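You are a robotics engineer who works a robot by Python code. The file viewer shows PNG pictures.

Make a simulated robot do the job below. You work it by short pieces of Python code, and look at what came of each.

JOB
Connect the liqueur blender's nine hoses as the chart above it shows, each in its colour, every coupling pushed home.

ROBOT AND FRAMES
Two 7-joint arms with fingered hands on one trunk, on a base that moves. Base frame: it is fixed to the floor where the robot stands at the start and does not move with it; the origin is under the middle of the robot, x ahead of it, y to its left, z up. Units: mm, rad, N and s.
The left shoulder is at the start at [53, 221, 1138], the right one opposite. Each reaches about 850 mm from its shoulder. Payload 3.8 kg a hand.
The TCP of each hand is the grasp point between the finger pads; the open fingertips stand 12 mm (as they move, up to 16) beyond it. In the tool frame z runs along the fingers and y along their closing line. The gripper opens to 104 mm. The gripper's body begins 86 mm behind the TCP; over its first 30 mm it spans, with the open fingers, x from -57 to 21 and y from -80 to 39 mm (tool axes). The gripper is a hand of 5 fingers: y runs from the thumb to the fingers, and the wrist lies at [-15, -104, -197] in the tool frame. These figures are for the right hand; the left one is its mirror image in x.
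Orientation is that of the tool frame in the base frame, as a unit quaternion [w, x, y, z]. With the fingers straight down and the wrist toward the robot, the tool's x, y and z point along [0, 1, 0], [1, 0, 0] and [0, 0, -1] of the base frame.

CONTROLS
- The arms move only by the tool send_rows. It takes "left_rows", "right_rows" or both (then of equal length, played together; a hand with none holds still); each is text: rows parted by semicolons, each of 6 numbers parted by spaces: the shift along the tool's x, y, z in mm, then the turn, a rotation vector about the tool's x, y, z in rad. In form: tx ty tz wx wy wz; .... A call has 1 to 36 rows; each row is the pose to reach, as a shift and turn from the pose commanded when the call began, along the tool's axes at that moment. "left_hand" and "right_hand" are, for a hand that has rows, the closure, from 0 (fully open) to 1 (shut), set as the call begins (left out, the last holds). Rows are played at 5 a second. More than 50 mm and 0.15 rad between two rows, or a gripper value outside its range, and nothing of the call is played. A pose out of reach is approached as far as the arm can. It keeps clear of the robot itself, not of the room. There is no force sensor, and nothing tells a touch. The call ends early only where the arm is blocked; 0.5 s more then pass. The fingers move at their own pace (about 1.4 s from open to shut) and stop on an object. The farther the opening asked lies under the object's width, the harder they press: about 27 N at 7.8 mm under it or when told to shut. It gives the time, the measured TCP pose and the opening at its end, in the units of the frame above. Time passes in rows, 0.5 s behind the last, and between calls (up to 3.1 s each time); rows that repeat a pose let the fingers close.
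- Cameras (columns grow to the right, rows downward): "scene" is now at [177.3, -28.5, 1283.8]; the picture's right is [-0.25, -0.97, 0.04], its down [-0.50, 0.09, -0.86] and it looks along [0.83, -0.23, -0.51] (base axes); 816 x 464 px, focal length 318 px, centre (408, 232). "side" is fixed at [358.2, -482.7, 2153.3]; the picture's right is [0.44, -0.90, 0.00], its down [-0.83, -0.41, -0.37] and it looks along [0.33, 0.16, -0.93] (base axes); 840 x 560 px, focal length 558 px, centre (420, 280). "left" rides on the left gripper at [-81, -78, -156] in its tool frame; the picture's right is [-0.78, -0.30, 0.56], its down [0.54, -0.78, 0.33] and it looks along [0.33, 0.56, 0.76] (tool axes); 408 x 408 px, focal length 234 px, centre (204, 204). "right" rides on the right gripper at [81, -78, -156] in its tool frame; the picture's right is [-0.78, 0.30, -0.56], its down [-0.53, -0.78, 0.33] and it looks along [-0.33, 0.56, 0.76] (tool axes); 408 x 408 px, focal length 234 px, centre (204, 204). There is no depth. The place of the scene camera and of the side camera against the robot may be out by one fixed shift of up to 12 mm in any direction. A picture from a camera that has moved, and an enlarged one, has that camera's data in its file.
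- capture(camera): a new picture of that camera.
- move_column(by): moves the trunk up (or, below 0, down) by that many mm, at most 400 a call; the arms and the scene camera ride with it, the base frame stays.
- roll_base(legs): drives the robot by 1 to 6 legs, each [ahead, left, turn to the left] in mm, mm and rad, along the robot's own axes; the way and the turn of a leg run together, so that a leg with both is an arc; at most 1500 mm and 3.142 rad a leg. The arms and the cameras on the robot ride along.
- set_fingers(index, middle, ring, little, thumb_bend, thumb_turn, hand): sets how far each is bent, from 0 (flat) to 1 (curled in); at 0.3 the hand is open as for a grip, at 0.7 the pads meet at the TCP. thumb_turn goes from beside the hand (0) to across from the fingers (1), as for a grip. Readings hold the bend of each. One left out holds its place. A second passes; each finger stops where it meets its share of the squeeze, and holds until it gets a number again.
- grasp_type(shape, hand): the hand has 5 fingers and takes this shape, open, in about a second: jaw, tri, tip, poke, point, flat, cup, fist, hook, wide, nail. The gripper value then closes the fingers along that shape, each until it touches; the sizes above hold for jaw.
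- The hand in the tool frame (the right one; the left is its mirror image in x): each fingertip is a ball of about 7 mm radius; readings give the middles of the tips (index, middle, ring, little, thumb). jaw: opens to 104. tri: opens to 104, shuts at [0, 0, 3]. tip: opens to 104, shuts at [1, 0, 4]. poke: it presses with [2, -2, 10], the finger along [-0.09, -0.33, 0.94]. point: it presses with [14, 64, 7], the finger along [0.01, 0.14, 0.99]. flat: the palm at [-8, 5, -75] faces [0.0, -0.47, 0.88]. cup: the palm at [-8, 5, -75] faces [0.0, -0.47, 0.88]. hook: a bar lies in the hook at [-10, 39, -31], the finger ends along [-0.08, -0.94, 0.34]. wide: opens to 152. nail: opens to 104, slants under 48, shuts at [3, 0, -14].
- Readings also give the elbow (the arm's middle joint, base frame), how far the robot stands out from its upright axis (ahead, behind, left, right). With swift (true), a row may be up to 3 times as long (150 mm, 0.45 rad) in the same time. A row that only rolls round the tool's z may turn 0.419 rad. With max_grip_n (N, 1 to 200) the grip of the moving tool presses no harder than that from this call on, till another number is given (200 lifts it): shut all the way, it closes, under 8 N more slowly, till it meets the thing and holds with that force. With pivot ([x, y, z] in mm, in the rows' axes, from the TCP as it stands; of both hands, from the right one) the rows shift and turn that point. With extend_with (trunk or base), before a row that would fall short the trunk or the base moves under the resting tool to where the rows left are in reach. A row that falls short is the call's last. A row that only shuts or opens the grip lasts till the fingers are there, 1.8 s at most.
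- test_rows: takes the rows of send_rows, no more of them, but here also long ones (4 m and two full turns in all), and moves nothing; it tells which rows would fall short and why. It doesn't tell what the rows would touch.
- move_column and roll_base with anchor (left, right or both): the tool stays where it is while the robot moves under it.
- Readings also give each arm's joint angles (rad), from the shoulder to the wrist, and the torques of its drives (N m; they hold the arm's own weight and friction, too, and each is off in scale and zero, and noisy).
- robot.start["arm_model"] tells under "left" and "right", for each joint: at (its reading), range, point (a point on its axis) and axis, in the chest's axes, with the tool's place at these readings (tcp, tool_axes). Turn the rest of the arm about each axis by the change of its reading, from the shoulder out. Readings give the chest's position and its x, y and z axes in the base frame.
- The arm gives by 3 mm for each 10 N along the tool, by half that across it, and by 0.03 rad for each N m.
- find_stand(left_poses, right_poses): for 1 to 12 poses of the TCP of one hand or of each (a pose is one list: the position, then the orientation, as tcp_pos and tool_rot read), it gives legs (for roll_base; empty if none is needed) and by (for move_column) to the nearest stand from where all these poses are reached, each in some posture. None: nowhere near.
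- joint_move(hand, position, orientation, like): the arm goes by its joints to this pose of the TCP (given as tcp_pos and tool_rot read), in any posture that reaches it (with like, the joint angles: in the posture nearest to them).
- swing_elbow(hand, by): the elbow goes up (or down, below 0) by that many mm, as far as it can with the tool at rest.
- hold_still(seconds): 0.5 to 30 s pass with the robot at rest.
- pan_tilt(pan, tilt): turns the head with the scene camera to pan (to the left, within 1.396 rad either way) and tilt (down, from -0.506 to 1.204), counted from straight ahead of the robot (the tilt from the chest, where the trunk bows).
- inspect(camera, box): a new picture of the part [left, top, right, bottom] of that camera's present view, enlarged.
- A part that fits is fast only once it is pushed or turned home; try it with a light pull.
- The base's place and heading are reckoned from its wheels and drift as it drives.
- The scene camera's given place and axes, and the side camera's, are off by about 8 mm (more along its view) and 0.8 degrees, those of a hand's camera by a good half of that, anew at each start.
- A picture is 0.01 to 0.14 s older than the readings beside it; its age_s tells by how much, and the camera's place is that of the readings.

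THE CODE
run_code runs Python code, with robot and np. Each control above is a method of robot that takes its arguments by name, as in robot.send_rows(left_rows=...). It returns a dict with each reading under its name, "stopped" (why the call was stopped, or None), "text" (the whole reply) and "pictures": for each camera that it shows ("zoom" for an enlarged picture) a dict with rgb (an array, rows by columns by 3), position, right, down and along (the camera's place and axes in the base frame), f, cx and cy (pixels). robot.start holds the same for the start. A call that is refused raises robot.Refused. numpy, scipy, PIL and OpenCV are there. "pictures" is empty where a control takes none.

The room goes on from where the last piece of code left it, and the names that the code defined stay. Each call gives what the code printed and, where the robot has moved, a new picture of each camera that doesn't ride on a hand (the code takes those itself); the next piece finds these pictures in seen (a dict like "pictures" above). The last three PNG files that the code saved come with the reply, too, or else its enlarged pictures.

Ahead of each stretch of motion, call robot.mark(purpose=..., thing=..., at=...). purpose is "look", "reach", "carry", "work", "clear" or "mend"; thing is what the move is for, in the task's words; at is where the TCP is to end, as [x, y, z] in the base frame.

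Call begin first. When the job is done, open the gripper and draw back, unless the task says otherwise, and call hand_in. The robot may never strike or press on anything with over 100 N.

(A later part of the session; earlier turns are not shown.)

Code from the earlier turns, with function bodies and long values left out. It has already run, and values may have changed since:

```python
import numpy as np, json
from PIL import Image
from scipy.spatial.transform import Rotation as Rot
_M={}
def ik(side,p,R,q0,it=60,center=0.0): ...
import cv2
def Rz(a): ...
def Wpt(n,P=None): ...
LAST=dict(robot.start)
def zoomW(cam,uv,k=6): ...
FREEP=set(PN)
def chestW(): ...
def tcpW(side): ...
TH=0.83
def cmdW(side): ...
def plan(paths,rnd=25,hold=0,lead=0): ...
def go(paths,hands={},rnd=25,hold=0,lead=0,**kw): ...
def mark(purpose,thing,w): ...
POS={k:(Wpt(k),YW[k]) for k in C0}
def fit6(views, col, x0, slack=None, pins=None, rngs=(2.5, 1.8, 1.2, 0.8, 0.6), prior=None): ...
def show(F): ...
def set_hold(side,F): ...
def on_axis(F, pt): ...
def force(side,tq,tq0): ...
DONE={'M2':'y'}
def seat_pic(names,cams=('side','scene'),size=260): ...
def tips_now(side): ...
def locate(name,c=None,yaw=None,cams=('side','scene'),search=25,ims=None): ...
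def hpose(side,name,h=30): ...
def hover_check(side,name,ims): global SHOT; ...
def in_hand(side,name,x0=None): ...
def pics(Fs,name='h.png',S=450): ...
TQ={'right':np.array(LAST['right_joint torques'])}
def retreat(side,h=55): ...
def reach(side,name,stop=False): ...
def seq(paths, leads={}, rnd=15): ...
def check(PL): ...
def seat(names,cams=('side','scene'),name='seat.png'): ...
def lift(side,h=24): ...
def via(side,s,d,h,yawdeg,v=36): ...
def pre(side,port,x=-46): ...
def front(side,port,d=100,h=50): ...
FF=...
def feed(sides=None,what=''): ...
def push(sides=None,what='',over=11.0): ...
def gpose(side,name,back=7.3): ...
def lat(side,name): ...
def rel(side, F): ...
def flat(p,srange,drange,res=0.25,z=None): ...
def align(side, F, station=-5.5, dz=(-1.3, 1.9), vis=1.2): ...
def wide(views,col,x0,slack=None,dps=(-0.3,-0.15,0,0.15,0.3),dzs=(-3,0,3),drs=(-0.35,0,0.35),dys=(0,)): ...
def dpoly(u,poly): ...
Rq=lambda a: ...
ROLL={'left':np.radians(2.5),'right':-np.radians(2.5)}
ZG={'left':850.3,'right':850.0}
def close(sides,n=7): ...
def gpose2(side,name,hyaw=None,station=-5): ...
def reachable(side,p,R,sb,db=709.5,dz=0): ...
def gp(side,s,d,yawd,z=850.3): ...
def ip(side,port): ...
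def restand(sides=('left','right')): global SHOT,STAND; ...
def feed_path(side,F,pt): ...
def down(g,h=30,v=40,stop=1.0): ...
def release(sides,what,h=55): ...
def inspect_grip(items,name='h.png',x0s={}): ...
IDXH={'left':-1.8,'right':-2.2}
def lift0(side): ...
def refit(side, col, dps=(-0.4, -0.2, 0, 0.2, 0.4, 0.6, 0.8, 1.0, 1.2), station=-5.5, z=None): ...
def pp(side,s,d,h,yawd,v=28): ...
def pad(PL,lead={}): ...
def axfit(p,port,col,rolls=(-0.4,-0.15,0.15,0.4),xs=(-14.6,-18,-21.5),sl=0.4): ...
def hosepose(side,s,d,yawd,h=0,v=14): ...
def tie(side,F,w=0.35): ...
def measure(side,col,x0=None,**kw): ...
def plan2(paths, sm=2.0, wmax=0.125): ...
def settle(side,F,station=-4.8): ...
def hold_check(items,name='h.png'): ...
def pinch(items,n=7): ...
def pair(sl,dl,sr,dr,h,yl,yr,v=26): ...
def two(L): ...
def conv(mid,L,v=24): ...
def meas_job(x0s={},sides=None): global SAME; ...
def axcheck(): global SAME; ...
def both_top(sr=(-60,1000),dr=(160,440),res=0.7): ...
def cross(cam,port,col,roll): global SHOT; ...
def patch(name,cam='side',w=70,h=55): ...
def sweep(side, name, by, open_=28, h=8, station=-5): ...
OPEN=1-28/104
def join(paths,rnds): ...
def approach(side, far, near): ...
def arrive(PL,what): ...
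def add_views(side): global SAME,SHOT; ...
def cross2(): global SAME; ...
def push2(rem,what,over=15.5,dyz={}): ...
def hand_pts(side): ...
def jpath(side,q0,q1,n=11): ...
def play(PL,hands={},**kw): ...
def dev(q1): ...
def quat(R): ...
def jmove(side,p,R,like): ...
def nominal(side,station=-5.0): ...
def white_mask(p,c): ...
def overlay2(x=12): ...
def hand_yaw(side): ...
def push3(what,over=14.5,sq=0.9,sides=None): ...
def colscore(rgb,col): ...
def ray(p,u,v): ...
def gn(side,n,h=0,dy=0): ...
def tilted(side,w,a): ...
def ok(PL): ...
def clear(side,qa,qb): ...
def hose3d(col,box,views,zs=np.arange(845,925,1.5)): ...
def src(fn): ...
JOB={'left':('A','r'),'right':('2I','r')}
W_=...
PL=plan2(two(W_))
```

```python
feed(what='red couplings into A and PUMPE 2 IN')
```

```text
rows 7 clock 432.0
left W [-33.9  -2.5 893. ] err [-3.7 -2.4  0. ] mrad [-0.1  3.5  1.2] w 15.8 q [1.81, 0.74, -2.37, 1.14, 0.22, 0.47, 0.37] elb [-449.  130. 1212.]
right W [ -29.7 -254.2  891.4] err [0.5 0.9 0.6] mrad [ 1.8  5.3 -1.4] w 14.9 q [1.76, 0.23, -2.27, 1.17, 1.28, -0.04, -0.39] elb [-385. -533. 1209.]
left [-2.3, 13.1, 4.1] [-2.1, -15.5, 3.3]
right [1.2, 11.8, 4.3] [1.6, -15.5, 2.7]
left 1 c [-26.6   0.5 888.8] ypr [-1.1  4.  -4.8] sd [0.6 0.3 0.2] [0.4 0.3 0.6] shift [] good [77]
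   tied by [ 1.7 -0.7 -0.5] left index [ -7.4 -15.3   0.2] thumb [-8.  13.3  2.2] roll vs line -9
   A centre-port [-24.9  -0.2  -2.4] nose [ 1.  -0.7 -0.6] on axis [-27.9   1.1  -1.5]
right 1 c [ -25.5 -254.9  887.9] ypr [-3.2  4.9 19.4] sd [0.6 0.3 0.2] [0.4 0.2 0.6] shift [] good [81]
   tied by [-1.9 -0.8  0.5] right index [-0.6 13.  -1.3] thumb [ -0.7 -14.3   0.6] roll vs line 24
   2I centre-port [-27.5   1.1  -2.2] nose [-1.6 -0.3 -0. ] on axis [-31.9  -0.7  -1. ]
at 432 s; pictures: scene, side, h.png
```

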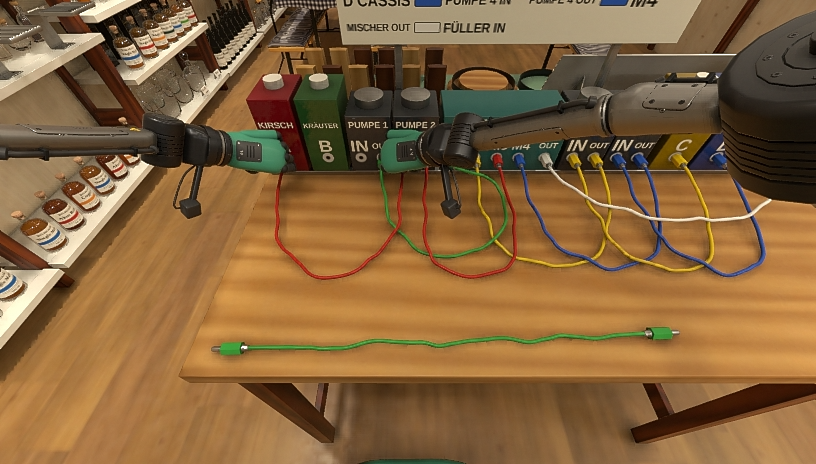

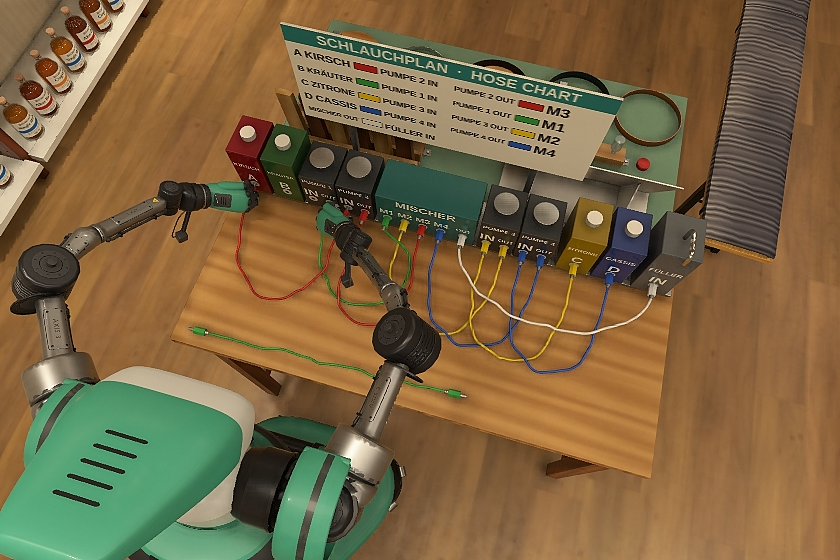

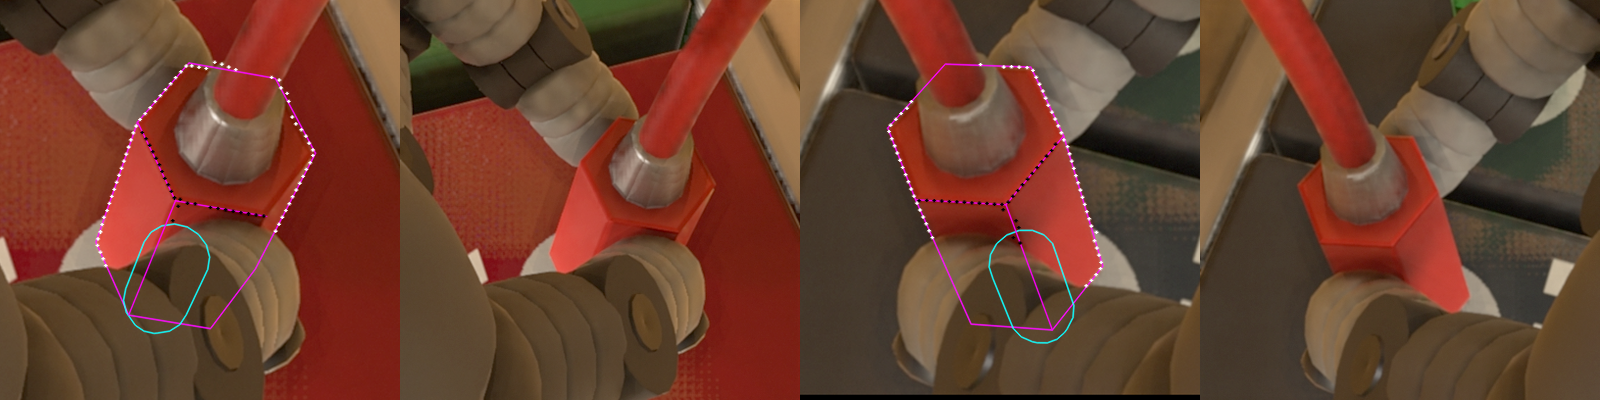

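```python
overlay2(x=14)
for s in JOB: print(s,hand_yaw(s),force(s,LAST[s+'_joint torques'],TQ[s]))
```

```text
left -0.010982209264869728 [0. 0. 0.]
right -0.01333016403691219 [0. 0. 0.]
at 432 s; pictures: h2.png
```

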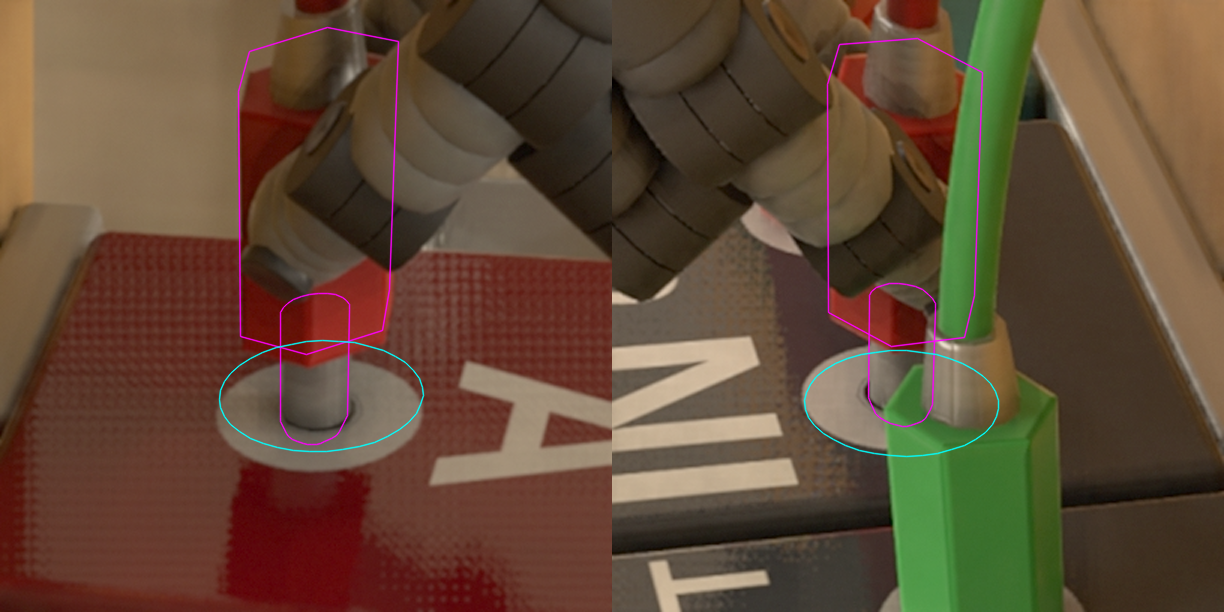

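```python
push3('red couplings home in A and PUMPE 2 IN');cross2()
```

```text
9 rows: every row is in reach
rows 9 clock 434.5
left W [-12.9  -3.5 905.2] err [-5.7 -3.6 10.5] mrad [-2.2 -5.5 -0.8] w 7.9 q [1.74, 0.69, -2.28, 1.01, 0.1, 0.52, 0.48] elb [-440.  118. 1197.]
right W [ -13.6 -255.2  894.7] err [-11.    0.7   2.3] mrad [3.2 0.4 7.3] w 12.0 q [1.84, 0.05, -2.57, 1.03, 1.11, 0.16, 0.07] elb [-381. -489. 1224.]
left force [  3.8   0.9 -10.9] [-1.9, 4.6, 2.2] [-3.2, -5.6, 0.4]
right force [22.5  0.8 -6.2] [1.0, 8.6, 2.9] [7.2, -15.5, 1.9]
rows 2 clock 435.4
left W [-14.1  -2.2 903.7] err [-0.2 -2.3  9. ] mrad [-3.4 -9.9  1. ] w 4.9 q [1.74, 0.71, -2.27, 1.03, 0.1, 0.51, 0.47] elb [-443.  124. 1200.]
right W [ -15.1 -256.3  895.6] err [-0.5 -0.4  3.2] mrad [ 1.7 -5.9  4.7] w 11.4 q [1.81, 0.12, -2.45, 1.07, 1.0, 0.09, 0.05] elb [-380. -505. 1222.]
left 2 c [-18.   -1.4 888.4] ypr [-3.  -1.1  1.7] sd [0.9 0.4 0.3] [0.3 0.3 0.5] shift [] good [65]
   tied by [ 1.9 -0.9 -0.7] left index [ 2.4 -5.5 12.3] thumb [ 2.3  3.2 16.3] roll vs line -23
   A centre-port [-16.   -2.3  -3. ] nose [ 9.9 -3.6 -3.4] on axis [-22.3   0.6  -0.7]
right 2 c [ -14.5 -257.   890.4] ypr [-0.6  0.5 34.1] sd [0.9 0.6 0.4] [1.  0.4 0.5] shift [] good [72]
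   tied by [-2.5 -1.1  0.7] right index [ 3.  10.6  2.1] thumb [  0.5 -12.6  -0.1] roll vs line 29
   2I centre-port [-17.   -1.3   0.4] nose [ 9.  -1.6  0.6] on axis [-14.4  -0.2  -0.4]
A x [-20.8   0.3  -2.1] sd 0.2729439048671633 [124] roll 2
2I x [-13.8  -0.2   0.6] sd 0.32354702987451384 [34] roll 25
at 435 s; pictures: scene, side, h.png
```

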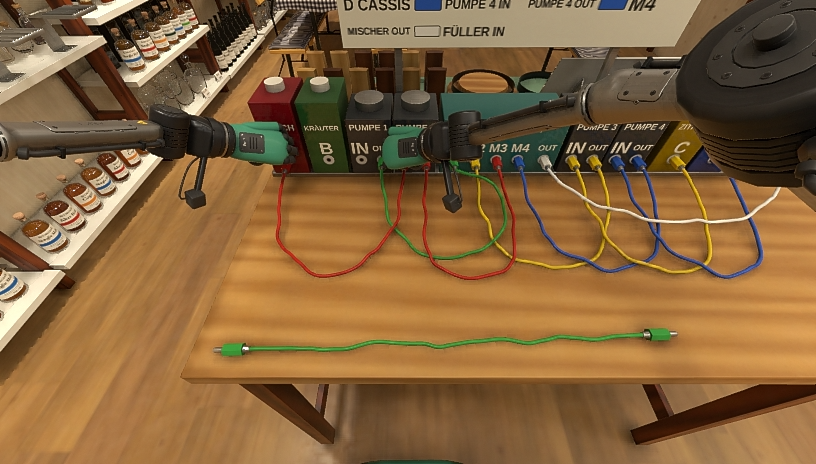

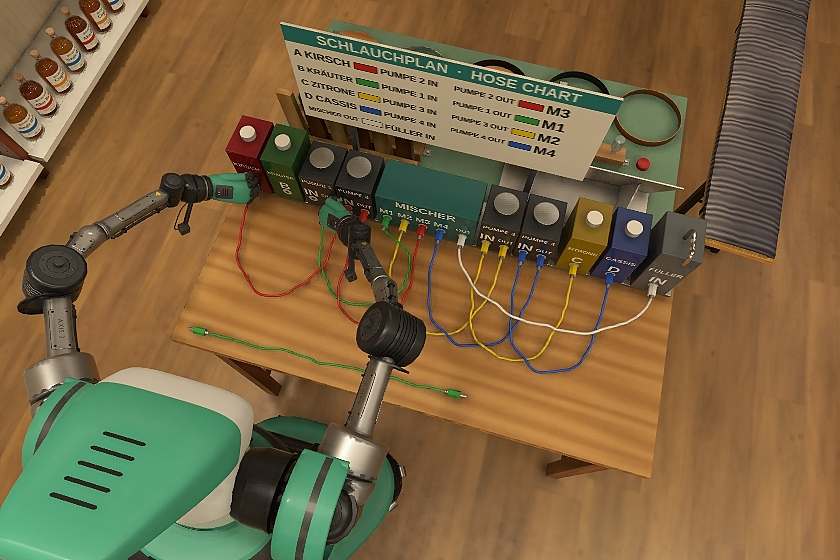

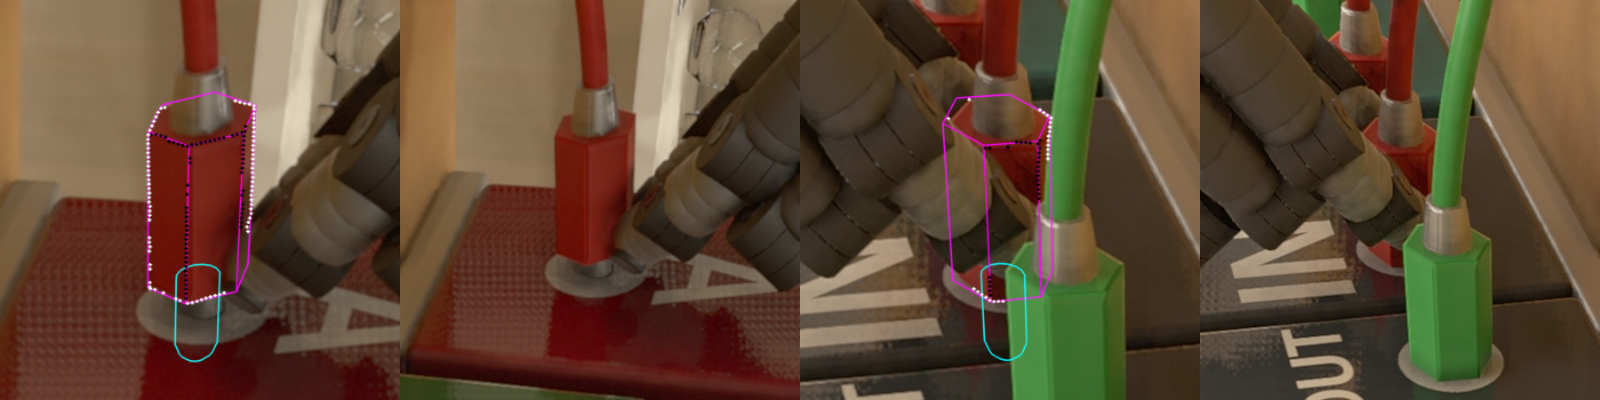

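```python
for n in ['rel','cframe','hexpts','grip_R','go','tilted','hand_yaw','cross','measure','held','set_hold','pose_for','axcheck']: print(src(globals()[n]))
print(TH,ROLL,OPEN,IDXH,ZG);print(cmdW('left'));print(LAST['left_fingertips'])
```

```text
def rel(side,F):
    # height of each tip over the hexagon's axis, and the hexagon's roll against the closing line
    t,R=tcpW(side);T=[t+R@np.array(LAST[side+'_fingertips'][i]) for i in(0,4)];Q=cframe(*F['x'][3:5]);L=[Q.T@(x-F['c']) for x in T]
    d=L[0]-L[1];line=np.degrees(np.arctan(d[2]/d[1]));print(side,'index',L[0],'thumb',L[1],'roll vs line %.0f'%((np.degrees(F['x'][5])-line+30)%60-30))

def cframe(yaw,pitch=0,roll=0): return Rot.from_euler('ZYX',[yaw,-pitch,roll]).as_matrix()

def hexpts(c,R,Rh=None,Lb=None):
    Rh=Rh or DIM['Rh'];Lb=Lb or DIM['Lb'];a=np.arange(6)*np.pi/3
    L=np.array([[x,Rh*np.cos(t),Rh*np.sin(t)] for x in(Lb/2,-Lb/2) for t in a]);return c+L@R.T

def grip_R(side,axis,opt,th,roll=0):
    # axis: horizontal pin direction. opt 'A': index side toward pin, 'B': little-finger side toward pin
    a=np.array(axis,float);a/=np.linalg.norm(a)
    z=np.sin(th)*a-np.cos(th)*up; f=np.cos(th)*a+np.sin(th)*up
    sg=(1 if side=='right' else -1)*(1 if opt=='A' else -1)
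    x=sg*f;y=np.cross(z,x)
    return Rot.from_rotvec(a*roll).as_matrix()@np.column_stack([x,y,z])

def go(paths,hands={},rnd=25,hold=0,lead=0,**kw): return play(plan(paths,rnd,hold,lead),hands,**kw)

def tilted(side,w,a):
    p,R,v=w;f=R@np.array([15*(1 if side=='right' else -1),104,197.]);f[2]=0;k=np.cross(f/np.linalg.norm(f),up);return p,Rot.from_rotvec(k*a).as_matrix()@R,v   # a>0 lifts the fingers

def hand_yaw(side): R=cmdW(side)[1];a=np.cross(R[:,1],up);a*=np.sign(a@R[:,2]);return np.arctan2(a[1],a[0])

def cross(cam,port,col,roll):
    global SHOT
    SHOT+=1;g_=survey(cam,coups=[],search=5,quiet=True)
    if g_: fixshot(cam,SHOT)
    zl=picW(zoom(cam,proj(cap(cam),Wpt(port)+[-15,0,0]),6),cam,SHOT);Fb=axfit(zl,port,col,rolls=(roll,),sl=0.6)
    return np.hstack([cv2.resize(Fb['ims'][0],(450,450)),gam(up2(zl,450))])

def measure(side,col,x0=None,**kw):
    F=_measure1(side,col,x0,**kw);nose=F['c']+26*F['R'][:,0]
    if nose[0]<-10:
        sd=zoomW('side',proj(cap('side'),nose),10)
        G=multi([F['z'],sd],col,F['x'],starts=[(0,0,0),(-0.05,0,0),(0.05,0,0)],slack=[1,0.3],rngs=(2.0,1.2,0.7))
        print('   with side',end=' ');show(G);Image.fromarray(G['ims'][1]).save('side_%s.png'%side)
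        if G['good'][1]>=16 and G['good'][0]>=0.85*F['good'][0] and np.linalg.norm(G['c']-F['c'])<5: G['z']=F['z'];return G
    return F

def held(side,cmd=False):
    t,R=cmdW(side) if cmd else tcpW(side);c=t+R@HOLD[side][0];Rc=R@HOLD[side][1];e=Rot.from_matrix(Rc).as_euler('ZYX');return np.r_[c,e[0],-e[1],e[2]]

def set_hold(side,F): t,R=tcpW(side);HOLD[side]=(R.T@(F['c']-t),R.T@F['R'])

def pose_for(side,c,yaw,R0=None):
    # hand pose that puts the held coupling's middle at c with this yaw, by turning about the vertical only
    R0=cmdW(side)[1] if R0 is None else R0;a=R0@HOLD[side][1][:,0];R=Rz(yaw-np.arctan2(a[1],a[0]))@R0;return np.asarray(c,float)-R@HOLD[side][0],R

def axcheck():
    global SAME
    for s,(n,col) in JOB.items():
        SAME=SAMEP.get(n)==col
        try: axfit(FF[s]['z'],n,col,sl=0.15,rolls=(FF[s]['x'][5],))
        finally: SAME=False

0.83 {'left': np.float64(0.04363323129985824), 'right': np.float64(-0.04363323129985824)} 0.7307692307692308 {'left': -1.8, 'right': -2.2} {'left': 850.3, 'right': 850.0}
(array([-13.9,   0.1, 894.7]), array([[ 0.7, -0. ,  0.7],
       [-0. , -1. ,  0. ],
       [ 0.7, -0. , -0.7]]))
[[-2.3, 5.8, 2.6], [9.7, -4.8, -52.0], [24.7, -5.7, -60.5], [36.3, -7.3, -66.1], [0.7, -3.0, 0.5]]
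at 435 s; pictures: none, as the robot has not moved
```

```python
p0,R0=cmdW('left');t0=tcpW('left')[0]
def rolled(phi,st=-6.0,cx=-20.8,dz=0):
    R=Rot.from_rotvec([phi,0,0]).as_matrix()@R0
    return Wpt('A')+[cx+st+1.8,2.3,dz]-R@np.array([-0.75,-1.25,3.65]),R
c,Rc=chestW()
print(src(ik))
for phi in (np.radians(27),np.radians(-32)):
    p,R=rolled(phi);Rm=Rot.from_rotvec([phi*0.3,0,0]).as_matrix()@R0
    PL=plan2({'left':[(p0+[-4,1,9],R0,6),(np.r_[p[0],p[1],900],Rm,6),(p,R,5)]},sm=1.0)
    print(np.degrees(phi),p,check(PL))
```

```text
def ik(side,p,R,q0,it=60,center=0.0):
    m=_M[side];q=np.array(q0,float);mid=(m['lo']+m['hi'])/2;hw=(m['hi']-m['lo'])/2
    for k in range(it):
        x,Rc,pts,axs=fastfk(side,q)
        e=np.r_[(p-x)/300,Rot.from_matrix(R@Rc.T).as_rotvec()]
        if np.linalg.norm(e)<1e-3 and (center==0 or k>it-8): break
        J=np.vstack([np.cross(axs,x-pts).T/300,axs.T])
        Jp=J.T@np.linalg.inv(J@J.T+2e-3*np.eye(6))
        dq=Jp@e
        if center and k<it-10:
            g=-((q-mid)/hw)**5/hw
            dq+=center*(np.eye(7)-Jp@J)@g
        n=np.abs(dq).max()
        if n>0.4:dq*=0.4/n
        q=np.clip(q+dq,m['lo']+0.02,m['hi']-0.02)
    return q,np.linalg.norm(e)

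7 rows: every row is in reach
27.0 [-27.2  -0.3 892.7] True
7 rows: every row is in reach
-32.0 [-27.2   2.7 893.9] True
at 435 s; pictures: scene, side
```

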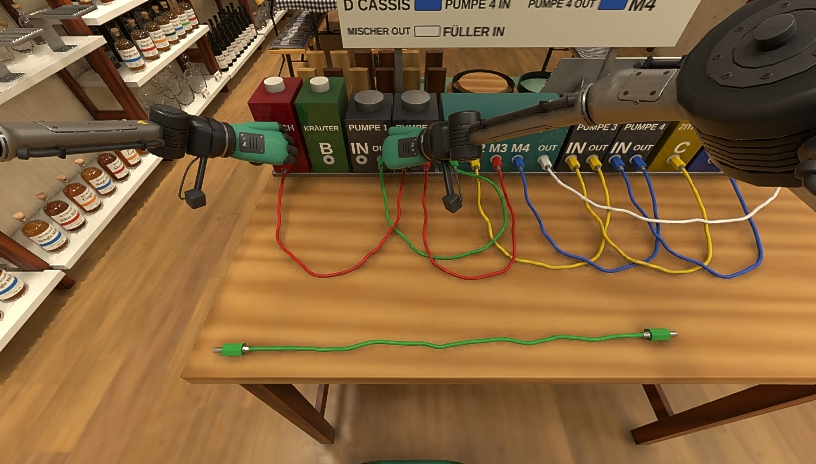

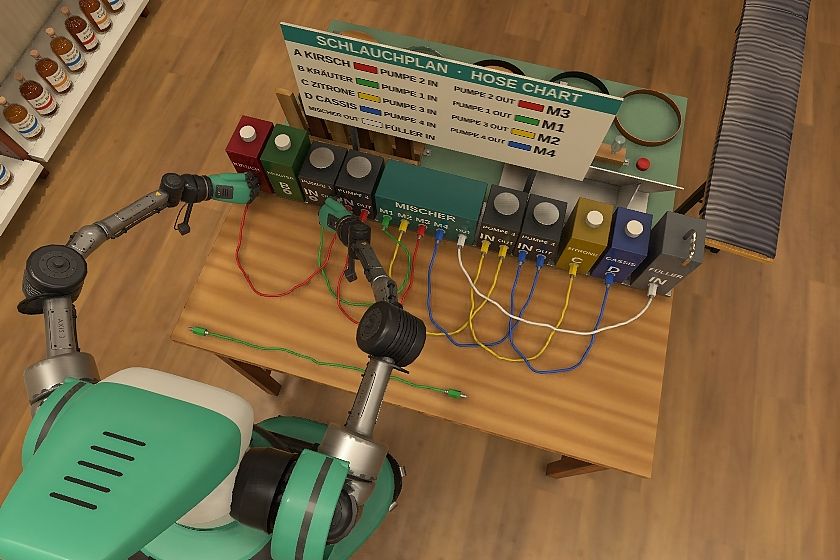

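```python
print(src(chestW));print(_M['left']['lo'],_M['left']['hi'])
def qpath(side,L,q=None):
    c,Rc=chestW();q=np.array(LAST[side+'_joint angles'] if q is None else q);out=[]
    for p,R in L:
        q,e=ik(side,Rc.T@(p-c),Rc.T@R,q);out.append(q)
    return np.array(out),e
print([k for k in LAST if k.startswith('left')])
for phi in (np.radians(27),np.radians(-32)):
    p,R=rolled(phi);Rm=Rot.from_rotvec([phi*0.3,0,0]).as_matrix()@R0
    PL=plan2({'left':[(p0+[-4,1,9],R0,6),(np.r_[p[0],p[1],900],Rm,6),(p,R,5)]},sm=1.0)
    try:
        Q_,e=qpath('left',PL['left']);print(np.round(Q_[-1],2).tolist(),e)
    except Exception as ex: print(ex)
```

```text
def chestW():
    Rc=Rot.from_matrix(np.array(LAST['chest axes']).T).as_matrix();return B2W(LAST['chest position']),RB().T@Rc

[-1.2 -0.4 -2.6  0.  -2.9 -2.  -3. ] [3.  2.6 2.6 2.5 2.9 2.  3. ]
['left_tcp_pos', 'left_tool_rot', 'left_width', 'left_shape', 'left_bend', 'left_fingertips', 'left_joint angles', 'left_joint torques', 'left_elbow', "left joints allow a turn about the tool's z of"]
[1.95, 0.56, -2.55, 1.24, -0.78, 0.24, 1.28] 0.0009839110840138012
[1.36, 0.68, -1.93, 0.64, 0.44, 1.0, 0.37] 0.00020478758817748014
at 435 s; pictures: none, as the robot has not moved
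```

```python
phi=np.radians(-31);p,R=rolled(phi);nrm=Rot.from_rotvec([phi,0,0]).apply([0,0,1.]);p=p-1.0*nrm
Rm=Rot.from_rotvec([phi*0.35,0,0]).as_matrix()@R0
PL=plan2({'left':[(p0+[-3,1.5,9],R0,5),(p0+[-6,2,9],R0,2),(np.r_[p[0],p[1]+1,899],Rm,6),(p,R,5)]},sm=1.0)
if check(PL):
    mark('mend','red coupling at A',p);play(PL,{'left':OPEN})
    SAME=True
    try:
        F=fit6([zoomW('left',(204,246),5)],'r',np.r_[Wpt('A')+[-20.8,0,0],0,0,0.03],rngs=(2.5,1.6,0.9));show(F);rel('left',F)
    finally: SAME=False
    Fl=F
    SAME=True
    try: im=cross('right','A','r',0.03)
    finally: SAME=False
    Image.fromarray(np.hstack([cv2.resize(F['ims'][0],(450,450)),im])).save('h.png')
    t,R_=tcpW('left');print([t+R_@np.array(LAST['left_fingertips'][i])-Wpt('A') for i in (0,4)])
```

```text
9 rows: every row is in reach
rows 9 clock 438.3
left W [-28.4   0.8 894.1] err [-1.2 -1.3  1. ] mrad [ 1.1 -0.8 -0.1] w 27.1 q [1.36, 0.72, -1.87, 0.72, 0.35, 0.95, 0.38] elb [-456.  121. 1122.]
c [-15.   -3.3 890.8] ypr [-8.9 -1.2 -6.8] sd [1.3 0.7 0.1] [0.5 0.5 0.9] shift [] good [43]
left index [ -8.1 -16.9  11.2] thumb [-14.1  20.4 -10.3] roll vs line 23
A x [-21.6   0.4  -2. ] sd 0.2780726045534313 [125] roll -10
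[array([-25.3, -18.8,  11.5]), array([-26. ,  19. ,  -9.9])]
at 438 s; pictures: scene, side, h.png
```

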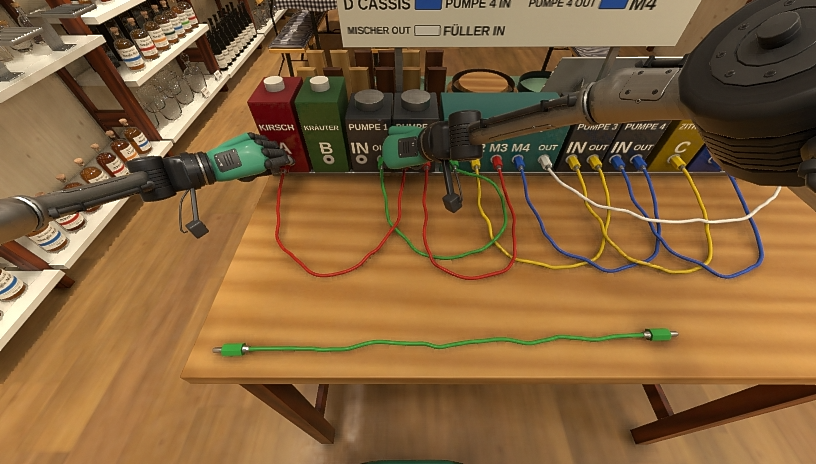

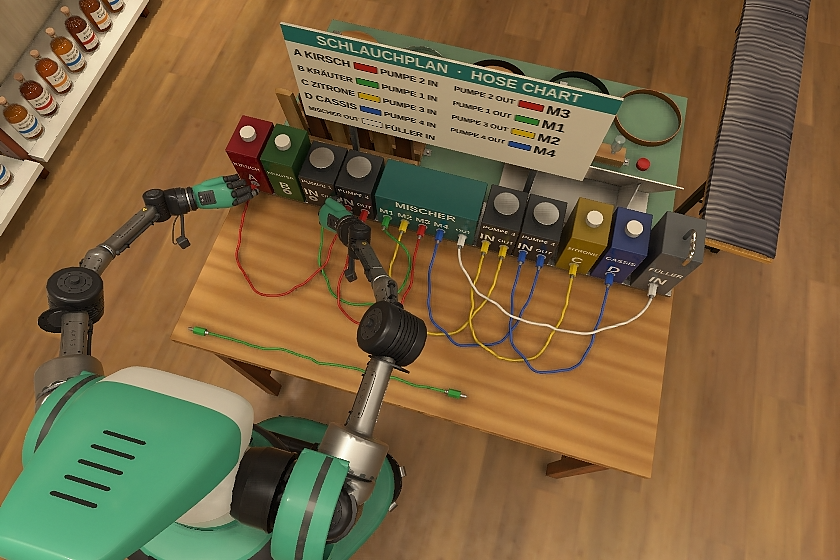

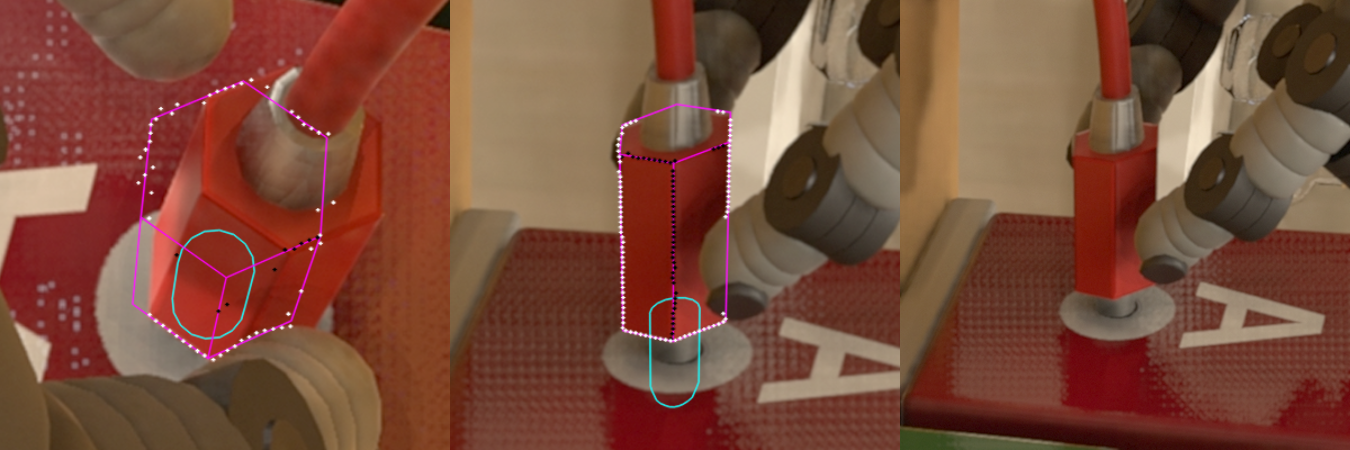

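```python
SAME=True
try:
    z=zoomW('left',(208,246),5);out=[]
    for dz in (-1,-2.5,-4):
        for dy in (-1.5,0,1.5):
            try: out.append(fit6([z],'r',np.r_[Wpt('A')+[-21.6,dy,dz],0,0.06,-0.17],rngs=(2.5,1.6,0.9)))
            except Exception: pass
    F=max(out,key=lambda F:sum(F['good']));show(F);rel('left',F);print(F['c']-Wpt('A'))
finally: SAME=False
Image.fromarray(cv2.resize(F['ims'][0],(600,600))).save('h.png')
t,R_=tcpW('left');T=[t+R_@np.array(LAST['left_fingertips'][i]) for i in (0,4)];m=(T[0]+T[1])/2;print('mid - centre',m-F['c'],'along normal',(m-F['c'])@nrm)
```

```text
c [-21.1  -1.4 887.7] ypr [-0.8  4.7 -8.4] sd [0.7 0.3 0. ] [0.3 0.2 0.5] shift [] good [111]
left index [ -2.8 -17.5  14.8] thumb [-5.7 20.3 -6.4] roll vs line 21
[-21.1  -1.4  -3. ]
mid - centre [-4.6  1.5  3.8] along normal 4.061746469995938
at 438 s; pictures: h.png
```

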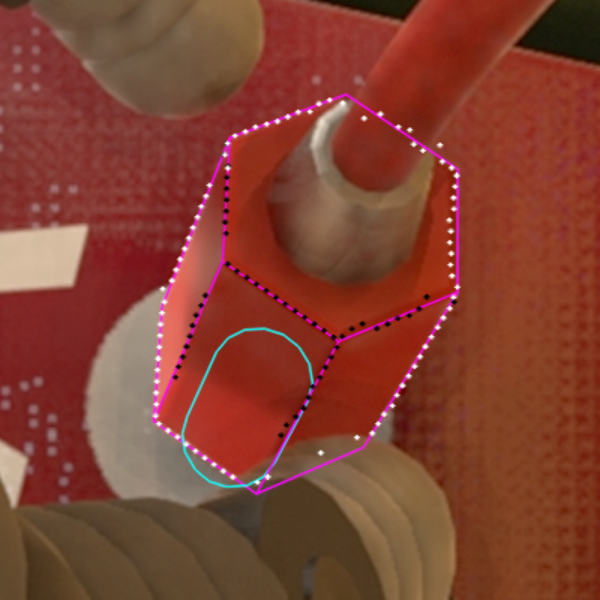

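```python
pc,Rc_=cmdW('left');t,R_=tcpW('left');mid=t+R_@np.array([-0.75,-1.25,3.65]);tgt=F['c']+F['R'][:,0]*-6.5+[0,0.6,0]-0.3*nrm
d=tgt-mid;print(d)
mark('mend','red coupling at A',pc+d)
play({'left':[(pc+d,Rc_)]*5},{'left':1.0},max_grip_n=9)
print(LAST['left_fingertips'][0],LAST['left_fingertips'][4])
SAME=True
try:
    z=zoomW('left',(208,246),5);out=[]
    for dz in (-1.5,-3):
        for dr in (-0.17,0,0.15):
            try: out.append(fit6([z],'r',np.r_[Wpt('A')+[-21.6,-1,dz],0,0.06,dr],rngs=(2.5,1.6,0.9)))
            except Exception: pass
    F=max(out,key=lambda F:sum(F['good']));show(F);rel('left',F);print(F['c']-Wpt('A'))
    im=cross('right','A','r',F['x'][5])
finally: SAME=False
Image.fromarray(np.hstack([cv2.resize(F['ims'][0],(450,450)),im])).save('h.png')
t,R_=tcpW('left');T=[t+R_@np.array(LAST['left_fingertips'][i]) for i in (0,4)];m=(T[0]+T[1])/2;print('mid - centre',m-F['c'],'along normal',(m-F['c'])@nrm)
```

```text
[-1.3 -1.3 -4. ]
rows 5 clock 439.8
left W [-27.3  -0.5 888.8] err [ 1.2 -1.3 -0.3] mrad [ 1.1 -0.8 -0.1] w 12.3 q [1.35, 0.71, -1.86, 0.71, 0.36, 0.95, 0.37] elb [-453.  119. 1119.]
[-0.7, 12.4, 3.3] [0.1, -13.7, 2.5]
c [-18.8  -1.8 888.6] ypr [-0.5  2.7 -5. ] sd [1.5 1.2 0.1] [1.6 0.4 0.8] shift [] good [66]
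left index [ -6.3 -10.9   4. ] thumb [-7.1 12.5 -7.4] roll vs line 21
[-18.8  -1.8  -2.1]
A x [-21.7   0.1  -1. ] sd 0.28464686223827174 [99] roll -5
mid - centre [-6.6  0.9 -2.1] along normal -1.3189105813628161
at 440 s; pictures: scene, side, h.png
```

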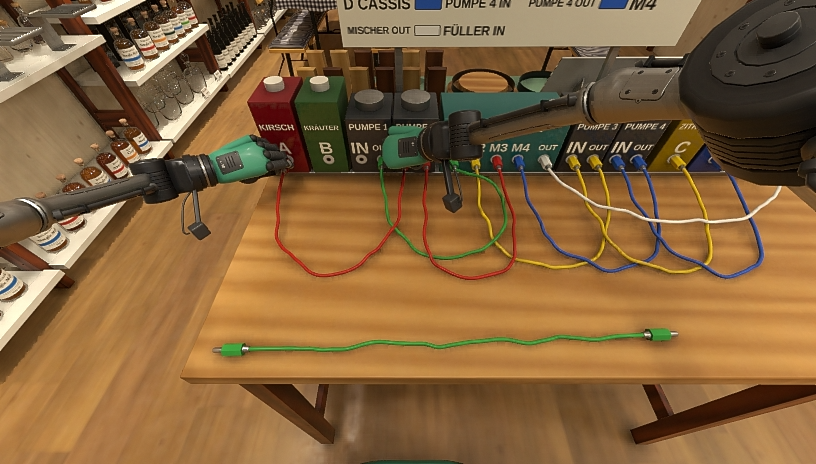

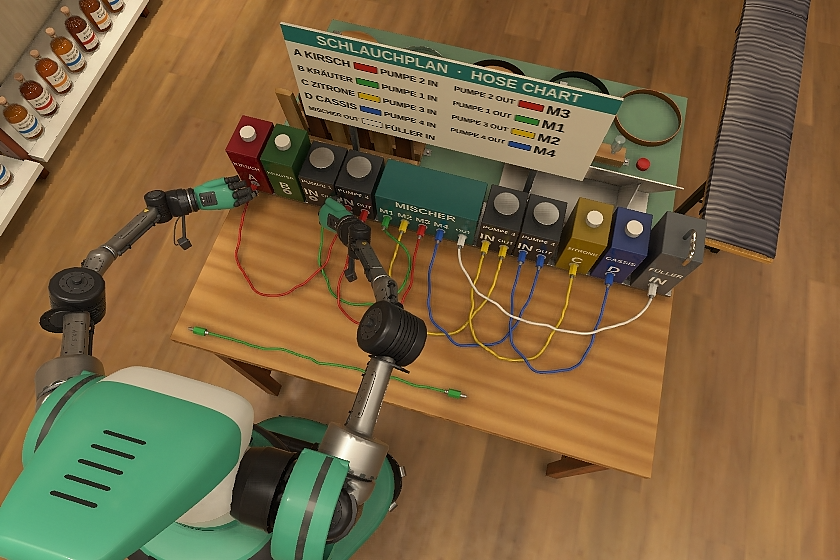

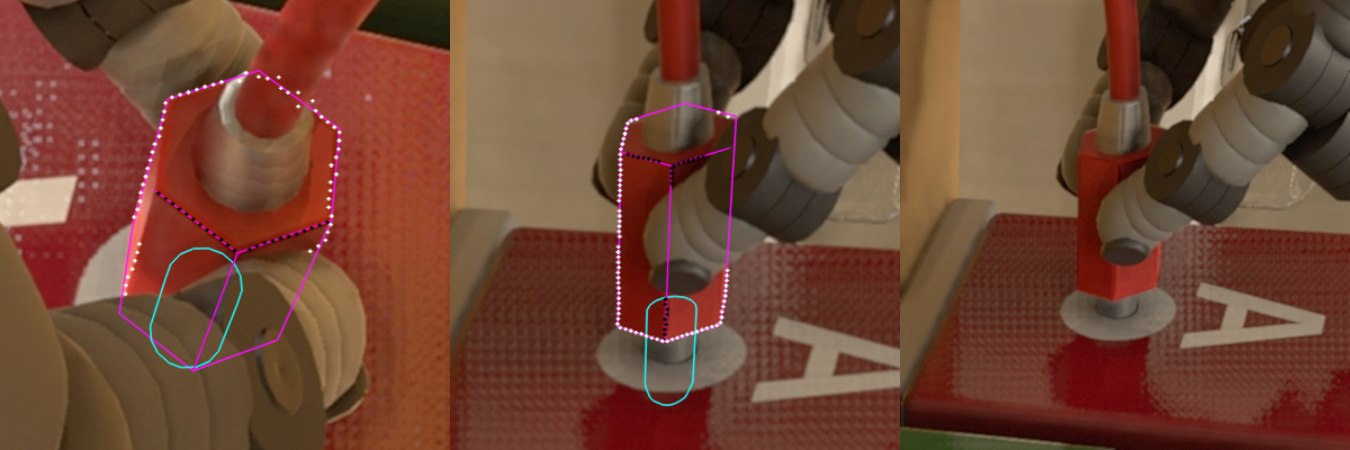

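```python
TQ['left']=np.array(LAST['left_joint torques']);FF['left']=F;set_hold('left',F)
pc,Rc_=cmdW('left');PL={'left':[(pc,Rc_)]+[(pc+[x,0.4,0.5],Rc_) for x in (4,8.5,13,17.5,22)]}
if check(PL):
    mark('work','red coupling home in A',PL['left'][-1][0]);play(PL,{'left':1.0},max_grip_n=26)
    e=tcpW('left')[0]-cmdW('left')[0];pc,Rc_=cmdW('left');print('force',force('left',LAST['left_joint torques'],TQ['left']),LAST['left_fingertips'][0],LAST['left_fingertips'][4])
    SAME=True
    try: im=cross('right','A','r',F['x'][5])
    finally: SAME=False
    Image.fromarray(im).save('h.png')
```

```text
6 rows: every row is in reach
rows 6 clock 441.3
left W [-18.3   0.4 891.9] err [-11.7  -0.8   2.3] mrad [  3.2   7.2 -15.2] w 12.2 q [1.32, 0.57, -1.87, 0.44, 0.34, 1.08, 0.44] elb [-435.   88. 1105.]
force [ 41.1  -0.1 -10.2] [-1.2, 12.9, 3.3] [-2.7, -11.8, 1.8]
A x [-15.    0.2  -0.2] sd 0.2935816657324186 [99] roll -5
at 441 s; pictures: scene, side, h.png
```

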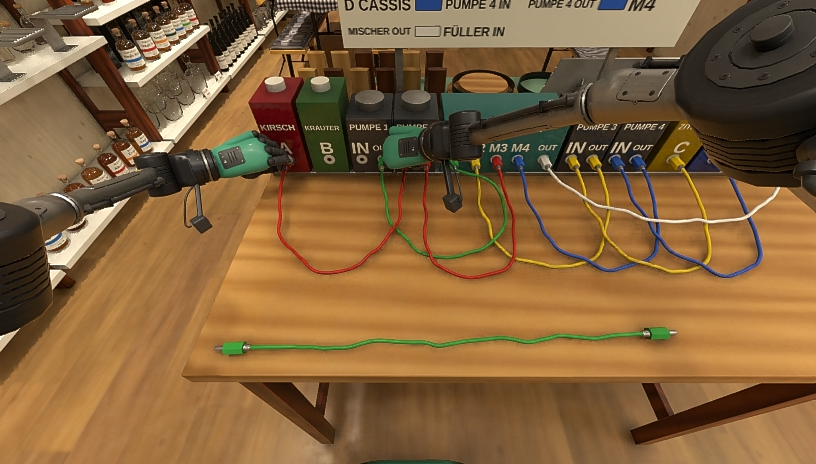

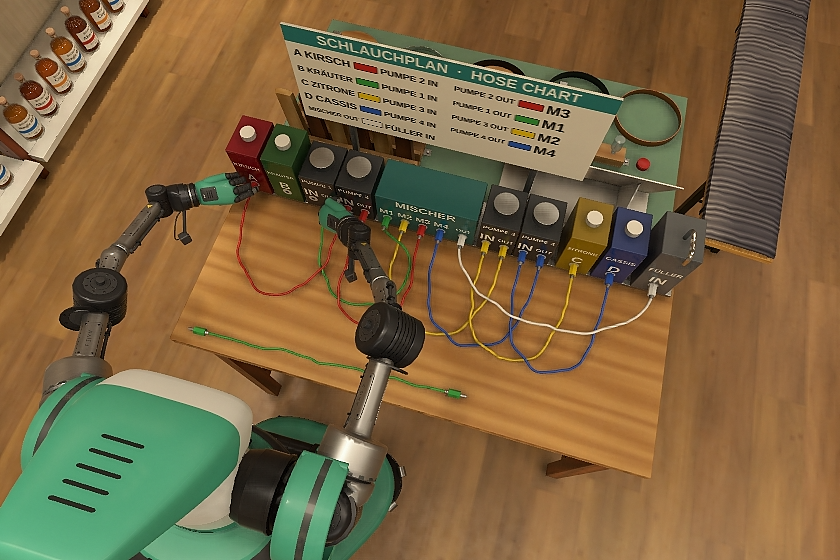

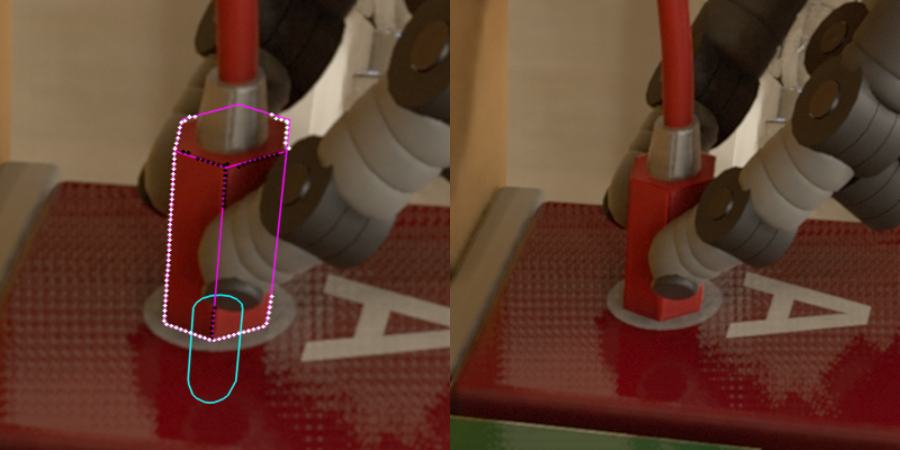

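```python
pc,Rc_=cmdW('left');pb=pc+[-12.5,0,0]
mark('clear','red couplings',pb);go({'left':[(pb,Rc_,9)]})
DONE.update({'A':'r','2I':'r'});FREEP-= {'A','2I'}
wl=[(pb+[-10,0,0]+22*nrm,Rc_,12),(pb+[-70,28,60],Rz(0.2)@Rot.from_rotvec([-0.15,0,0]).as_matrix()@R0,35)]
ws={'left':wl,'right':retreat('right',58)};PL=plan(ws,12,0,2)
for s in PL: print(s,np.round(qpath(s,PL[s])[0][-1],2).tolist())
if check(PL):
    mark('clear','red couplings',wl[-1][0]);play(PL,{'left':OPEN,'right':OPEN})
    SAME=True
    try: seat(['A'])
    finally: SAME=False
    seat(['2I','1O','2O','M1'],name='h.png')
```

```text
rows 2 clock 442.1
left W [-19.7   0.  892. ] err [-0.7 -1.2  2.4] mrad [ 1.5  1.7 -0.9] w 11.8 q [1.34, 0.66, -1.85, 0.61, 0.35, 0.99, 0.4] elb [-447.  110. 1113.]
left [1.95, 1.11, -2.29, 1.58, -0.06, 0.23, 0.67]
right [1.75, 0.47, -1.98, 1.58, 0.68, -0.51, 0.12]
10 rows: every row is in reach
rows 10 clock 445.4
left W [-89.6  27.  951.2] err [-0.6 -2.2  1.6] mrad [ 2.  -4.8  0.7] w 30.0 q [1.98, 1.12, -2.31, 1.6, -0.1, 0.22, 0.7] elb [-531.  204. 1224.]
right W [ -79.8 -270.7  951.4] err [-0.2  0.3  1. ] mrad [ 1.3 -5.4  1.2] w 30.5 q [1.82, 0.46, -2.05, 1.6, 0.66, -0.49, 0.2] elb [-400. -594. 1223.]
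{('A', 'side'): (-14.4, 141), ('A', 'scene'): (-13.4, 129)}
{('2I', 'side'): (-14.9, 177), ('1O', 'side'): (-14.3, 70), ('2O', 'side'): (-14.6, 159), ('M1', 'side'): (-14.3, 164), ('2I', 'scene'): (-15.3, 60), ('1O', 'scene'): (-13.2, 78), ('2O', 'scene'): (-14.2, 33), ('M1', 'scene'): (-13.5, 48)}
at 445 s; pictures: scene, side, seat.png, h.png
```

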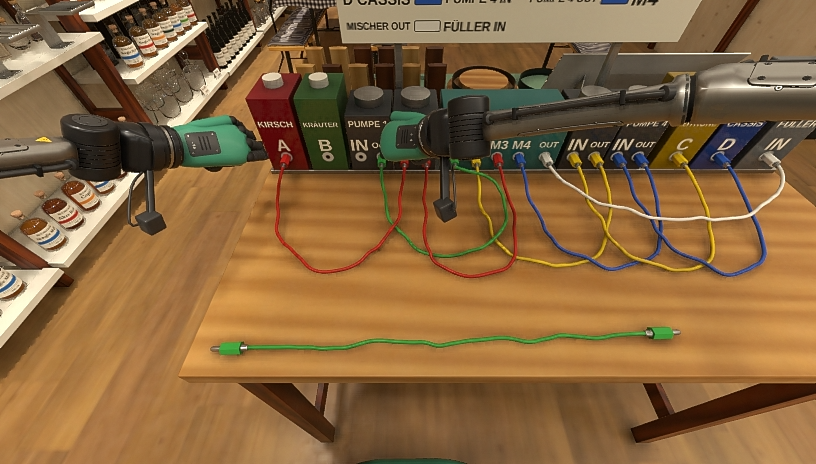

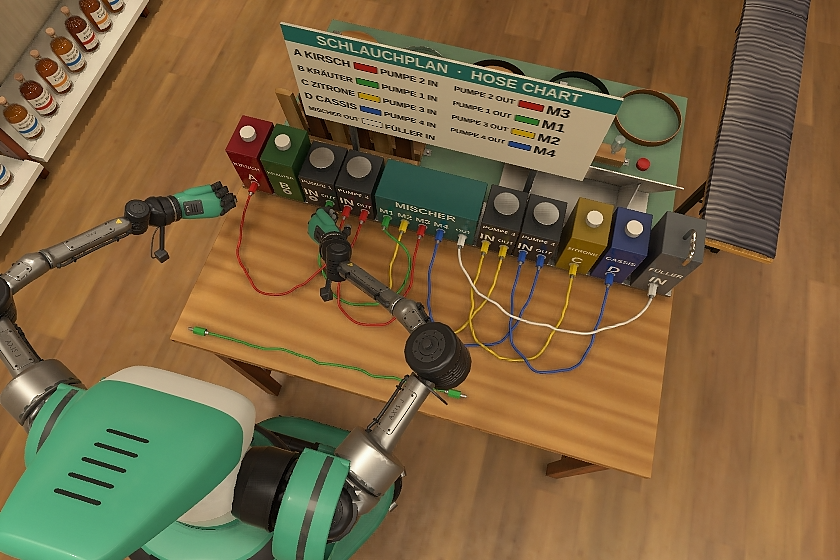

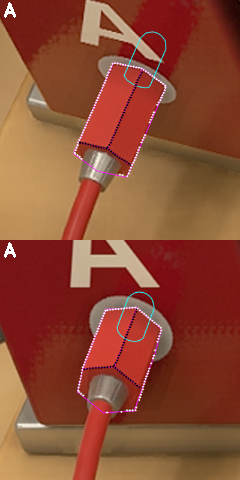

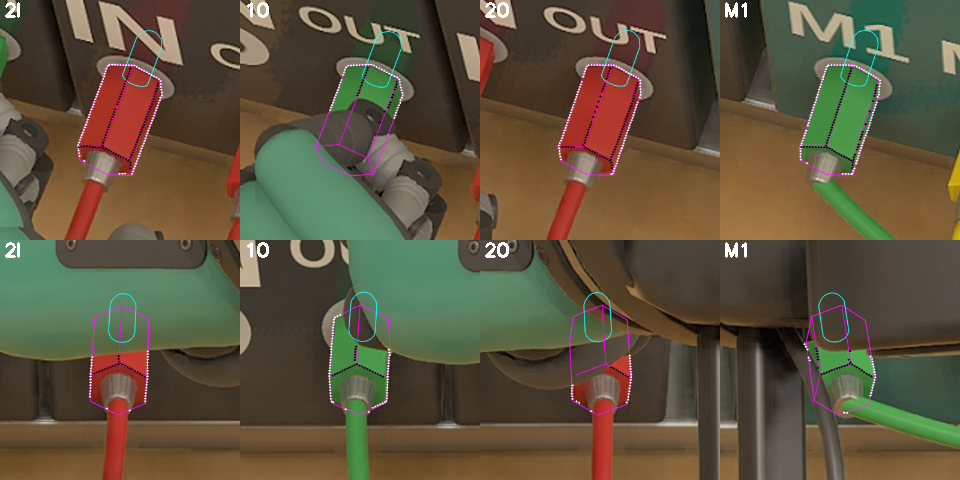

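```python
ims=[]
for n in ('g2L','g2R'): locate(n,ims=ims)
print(POS['g2L'],POS['g2R'],np.linalg.norm(POS['g2L'][0]-POS['g2R'][0]))
try: Image.fromarray(np.hstack(ims)).save('h.png')
except Exception as ex: print(ex)
for hy in (92,86,80):
    gL=gpose2('left','g2L',np.radians(hy));gR=gpose2('right','g2R')
    PL=pad(plan2({'left':[pp('left',-25,190,105,35,40),pp('left',-10,310,80,66,40)]+down(gL),'right':[pp('right',400,170,110,-35,45),pp('right',560,300,85,-70,45)]+down(gR)}))
    print(hy,check(PL))
    for s in PL:
        Q_,e=qpath(s,PL[s]);print(s,np.round(Q_[[2,4,6,8,-3,-1]],2).tolist(),round(e,4))
```

```text
g2L side [-402.8   -9.1  848.9] 92.1 [213]
g2L scene [-401.8  -11.2  848.9] 91.8 [213]
g2R side [-379.6 -640.5  848.9] -88.4 [162]
g2R scene [-378.2 -642.5  848.9] -88.1 [212]
(array([-402.8,   -9.1,  848.9]), np.float64(1.6075597121656695)) (array([-378.2, -642.5,  848.9]), np.float64(-1.5369277780034225)) 633.8671683072572
17 rows: every row is in reach
92 True
left [[2.21, 1.29, -2.47, 2.1, 0.47, -0.47, 0.2], [2.15, 1.33, -2.42, 2.3, 0.32, -0.85, 0.43], [2.07, 1.26, -2.41, 2.43, 0.24, -1.18, 0.68], [1.96, 1.12, -2.38, 2.49, 0.26, -1.53, 0.94], [1.65, 0.7, -2.32, 2.4, 0.54, -1.98, 1.59], [1.64, 0.69, -2.33, 2.38, 0.53, -1.97, 1.6]] 0.0
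right [[1.82, 0.77, -2.01, 2.04, 0.45, -0.93, 0.47], [1.81, 0.93, -2.04, 2.24, 0.38, -1.19, 0.61], [1.79, 1.07, -2.08, 2.38, 0.32, -1.4, 0.74], [1.75, 1.21, -2.14, 2.48, 0.26, -1.56, 0.84], [1.58, 1.33, -2.29, 2.45, 0.07, -1.66, 1.11], [1.57, 1.32, -2.3, 2.42, 0.06, -1.66, 1.13]] 0.0001
16 rows: every row is in reach
86 True
left [[2.21, 1.3, -2.47, 2.11, 0.47, -0.48, 0.2], [2.14, 1.33, -2.42, 2.31, 0.31, -0.87, 0.44], [2.06, 1.26, -2.41, 2.44, 0.24, -1.21, 0.69], [1.93, 1.1, -2.37, 2.49, 0.26, -1.56, 0.98], [1.58, 0.79, -2.29, 2.45, 0.36, -1.98, 1.44], [1.57, 0.78, -2.31, 2.43, 0.35, -1.97, 1.46]] 0.0
right [[1.82, 0.78, -2.01, 2.05, 0.45, -0.94, 0.47], [1.81, 0.94, -2.04, 2.25, 0.38, -1.2, 0.62], [1.79, 1.08, -2.09, 2.39, 0.32, -1.42, 0.74], [1.74, 1.23, -2.15, 2.48, 0.25, -1.58, 0.86], [1.58, 1.33, -2.29, 2.45, 0.07, -1.66, 1.11], [1.57, 1.32, -2.3, 2.42, 0.06, -1.66, 1.13]] 0.0001
16 rows: left hand would fall short: row 10, 11, 12 (row 10: joint 4 at its end (1 is at the shoulder); short by 35.0 mm and 0.087 rad; another posture of the arm reaches the last pose; with extend_with the robot looks for a place from which the rows are in reach)
80 False
left [[2.21, 1.3, -2.47, 2.11, 0.47, -0.48, 0.2], [2.14, 1.33, -2.42, 2.31, 0.31, -0.87, 0.44], [2.06, 1.26, -2.41, 2.44, 0.24, -1.21, 0.69], [1.94, 1.11, -2.38, 2.49, 0.24, -1.55, 0.96], [1.6, 0.83, -2.35, 2.49, 0.25, -1.93, 1.37], [1.58, 0.82, -2.36, 2.47, 0.23, -1.92, 1.39]] 0.0
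right [[1.82, 0.78, -2.01, 2.05, 0.45, -0.94, 0.47], [1.81, 0.94, -2.04, 2.25, 0.38, -1.2, 0.62], [1.79, 1.08, -2.09, 2.39, 0.32, -1.42, 0.74], [1.74, 1.23, -2.15, 2.48, 0.25, -1.58, 0.86], [1.58, 1.33, -2.29, 2.45, 0.07, -1.66, 1.11], [1.57, 1.32, -2.3, 2.42, 0.06, -1.66, 1.13]] 0.0001
at 445 s; pictures: scene, side, h.png
```

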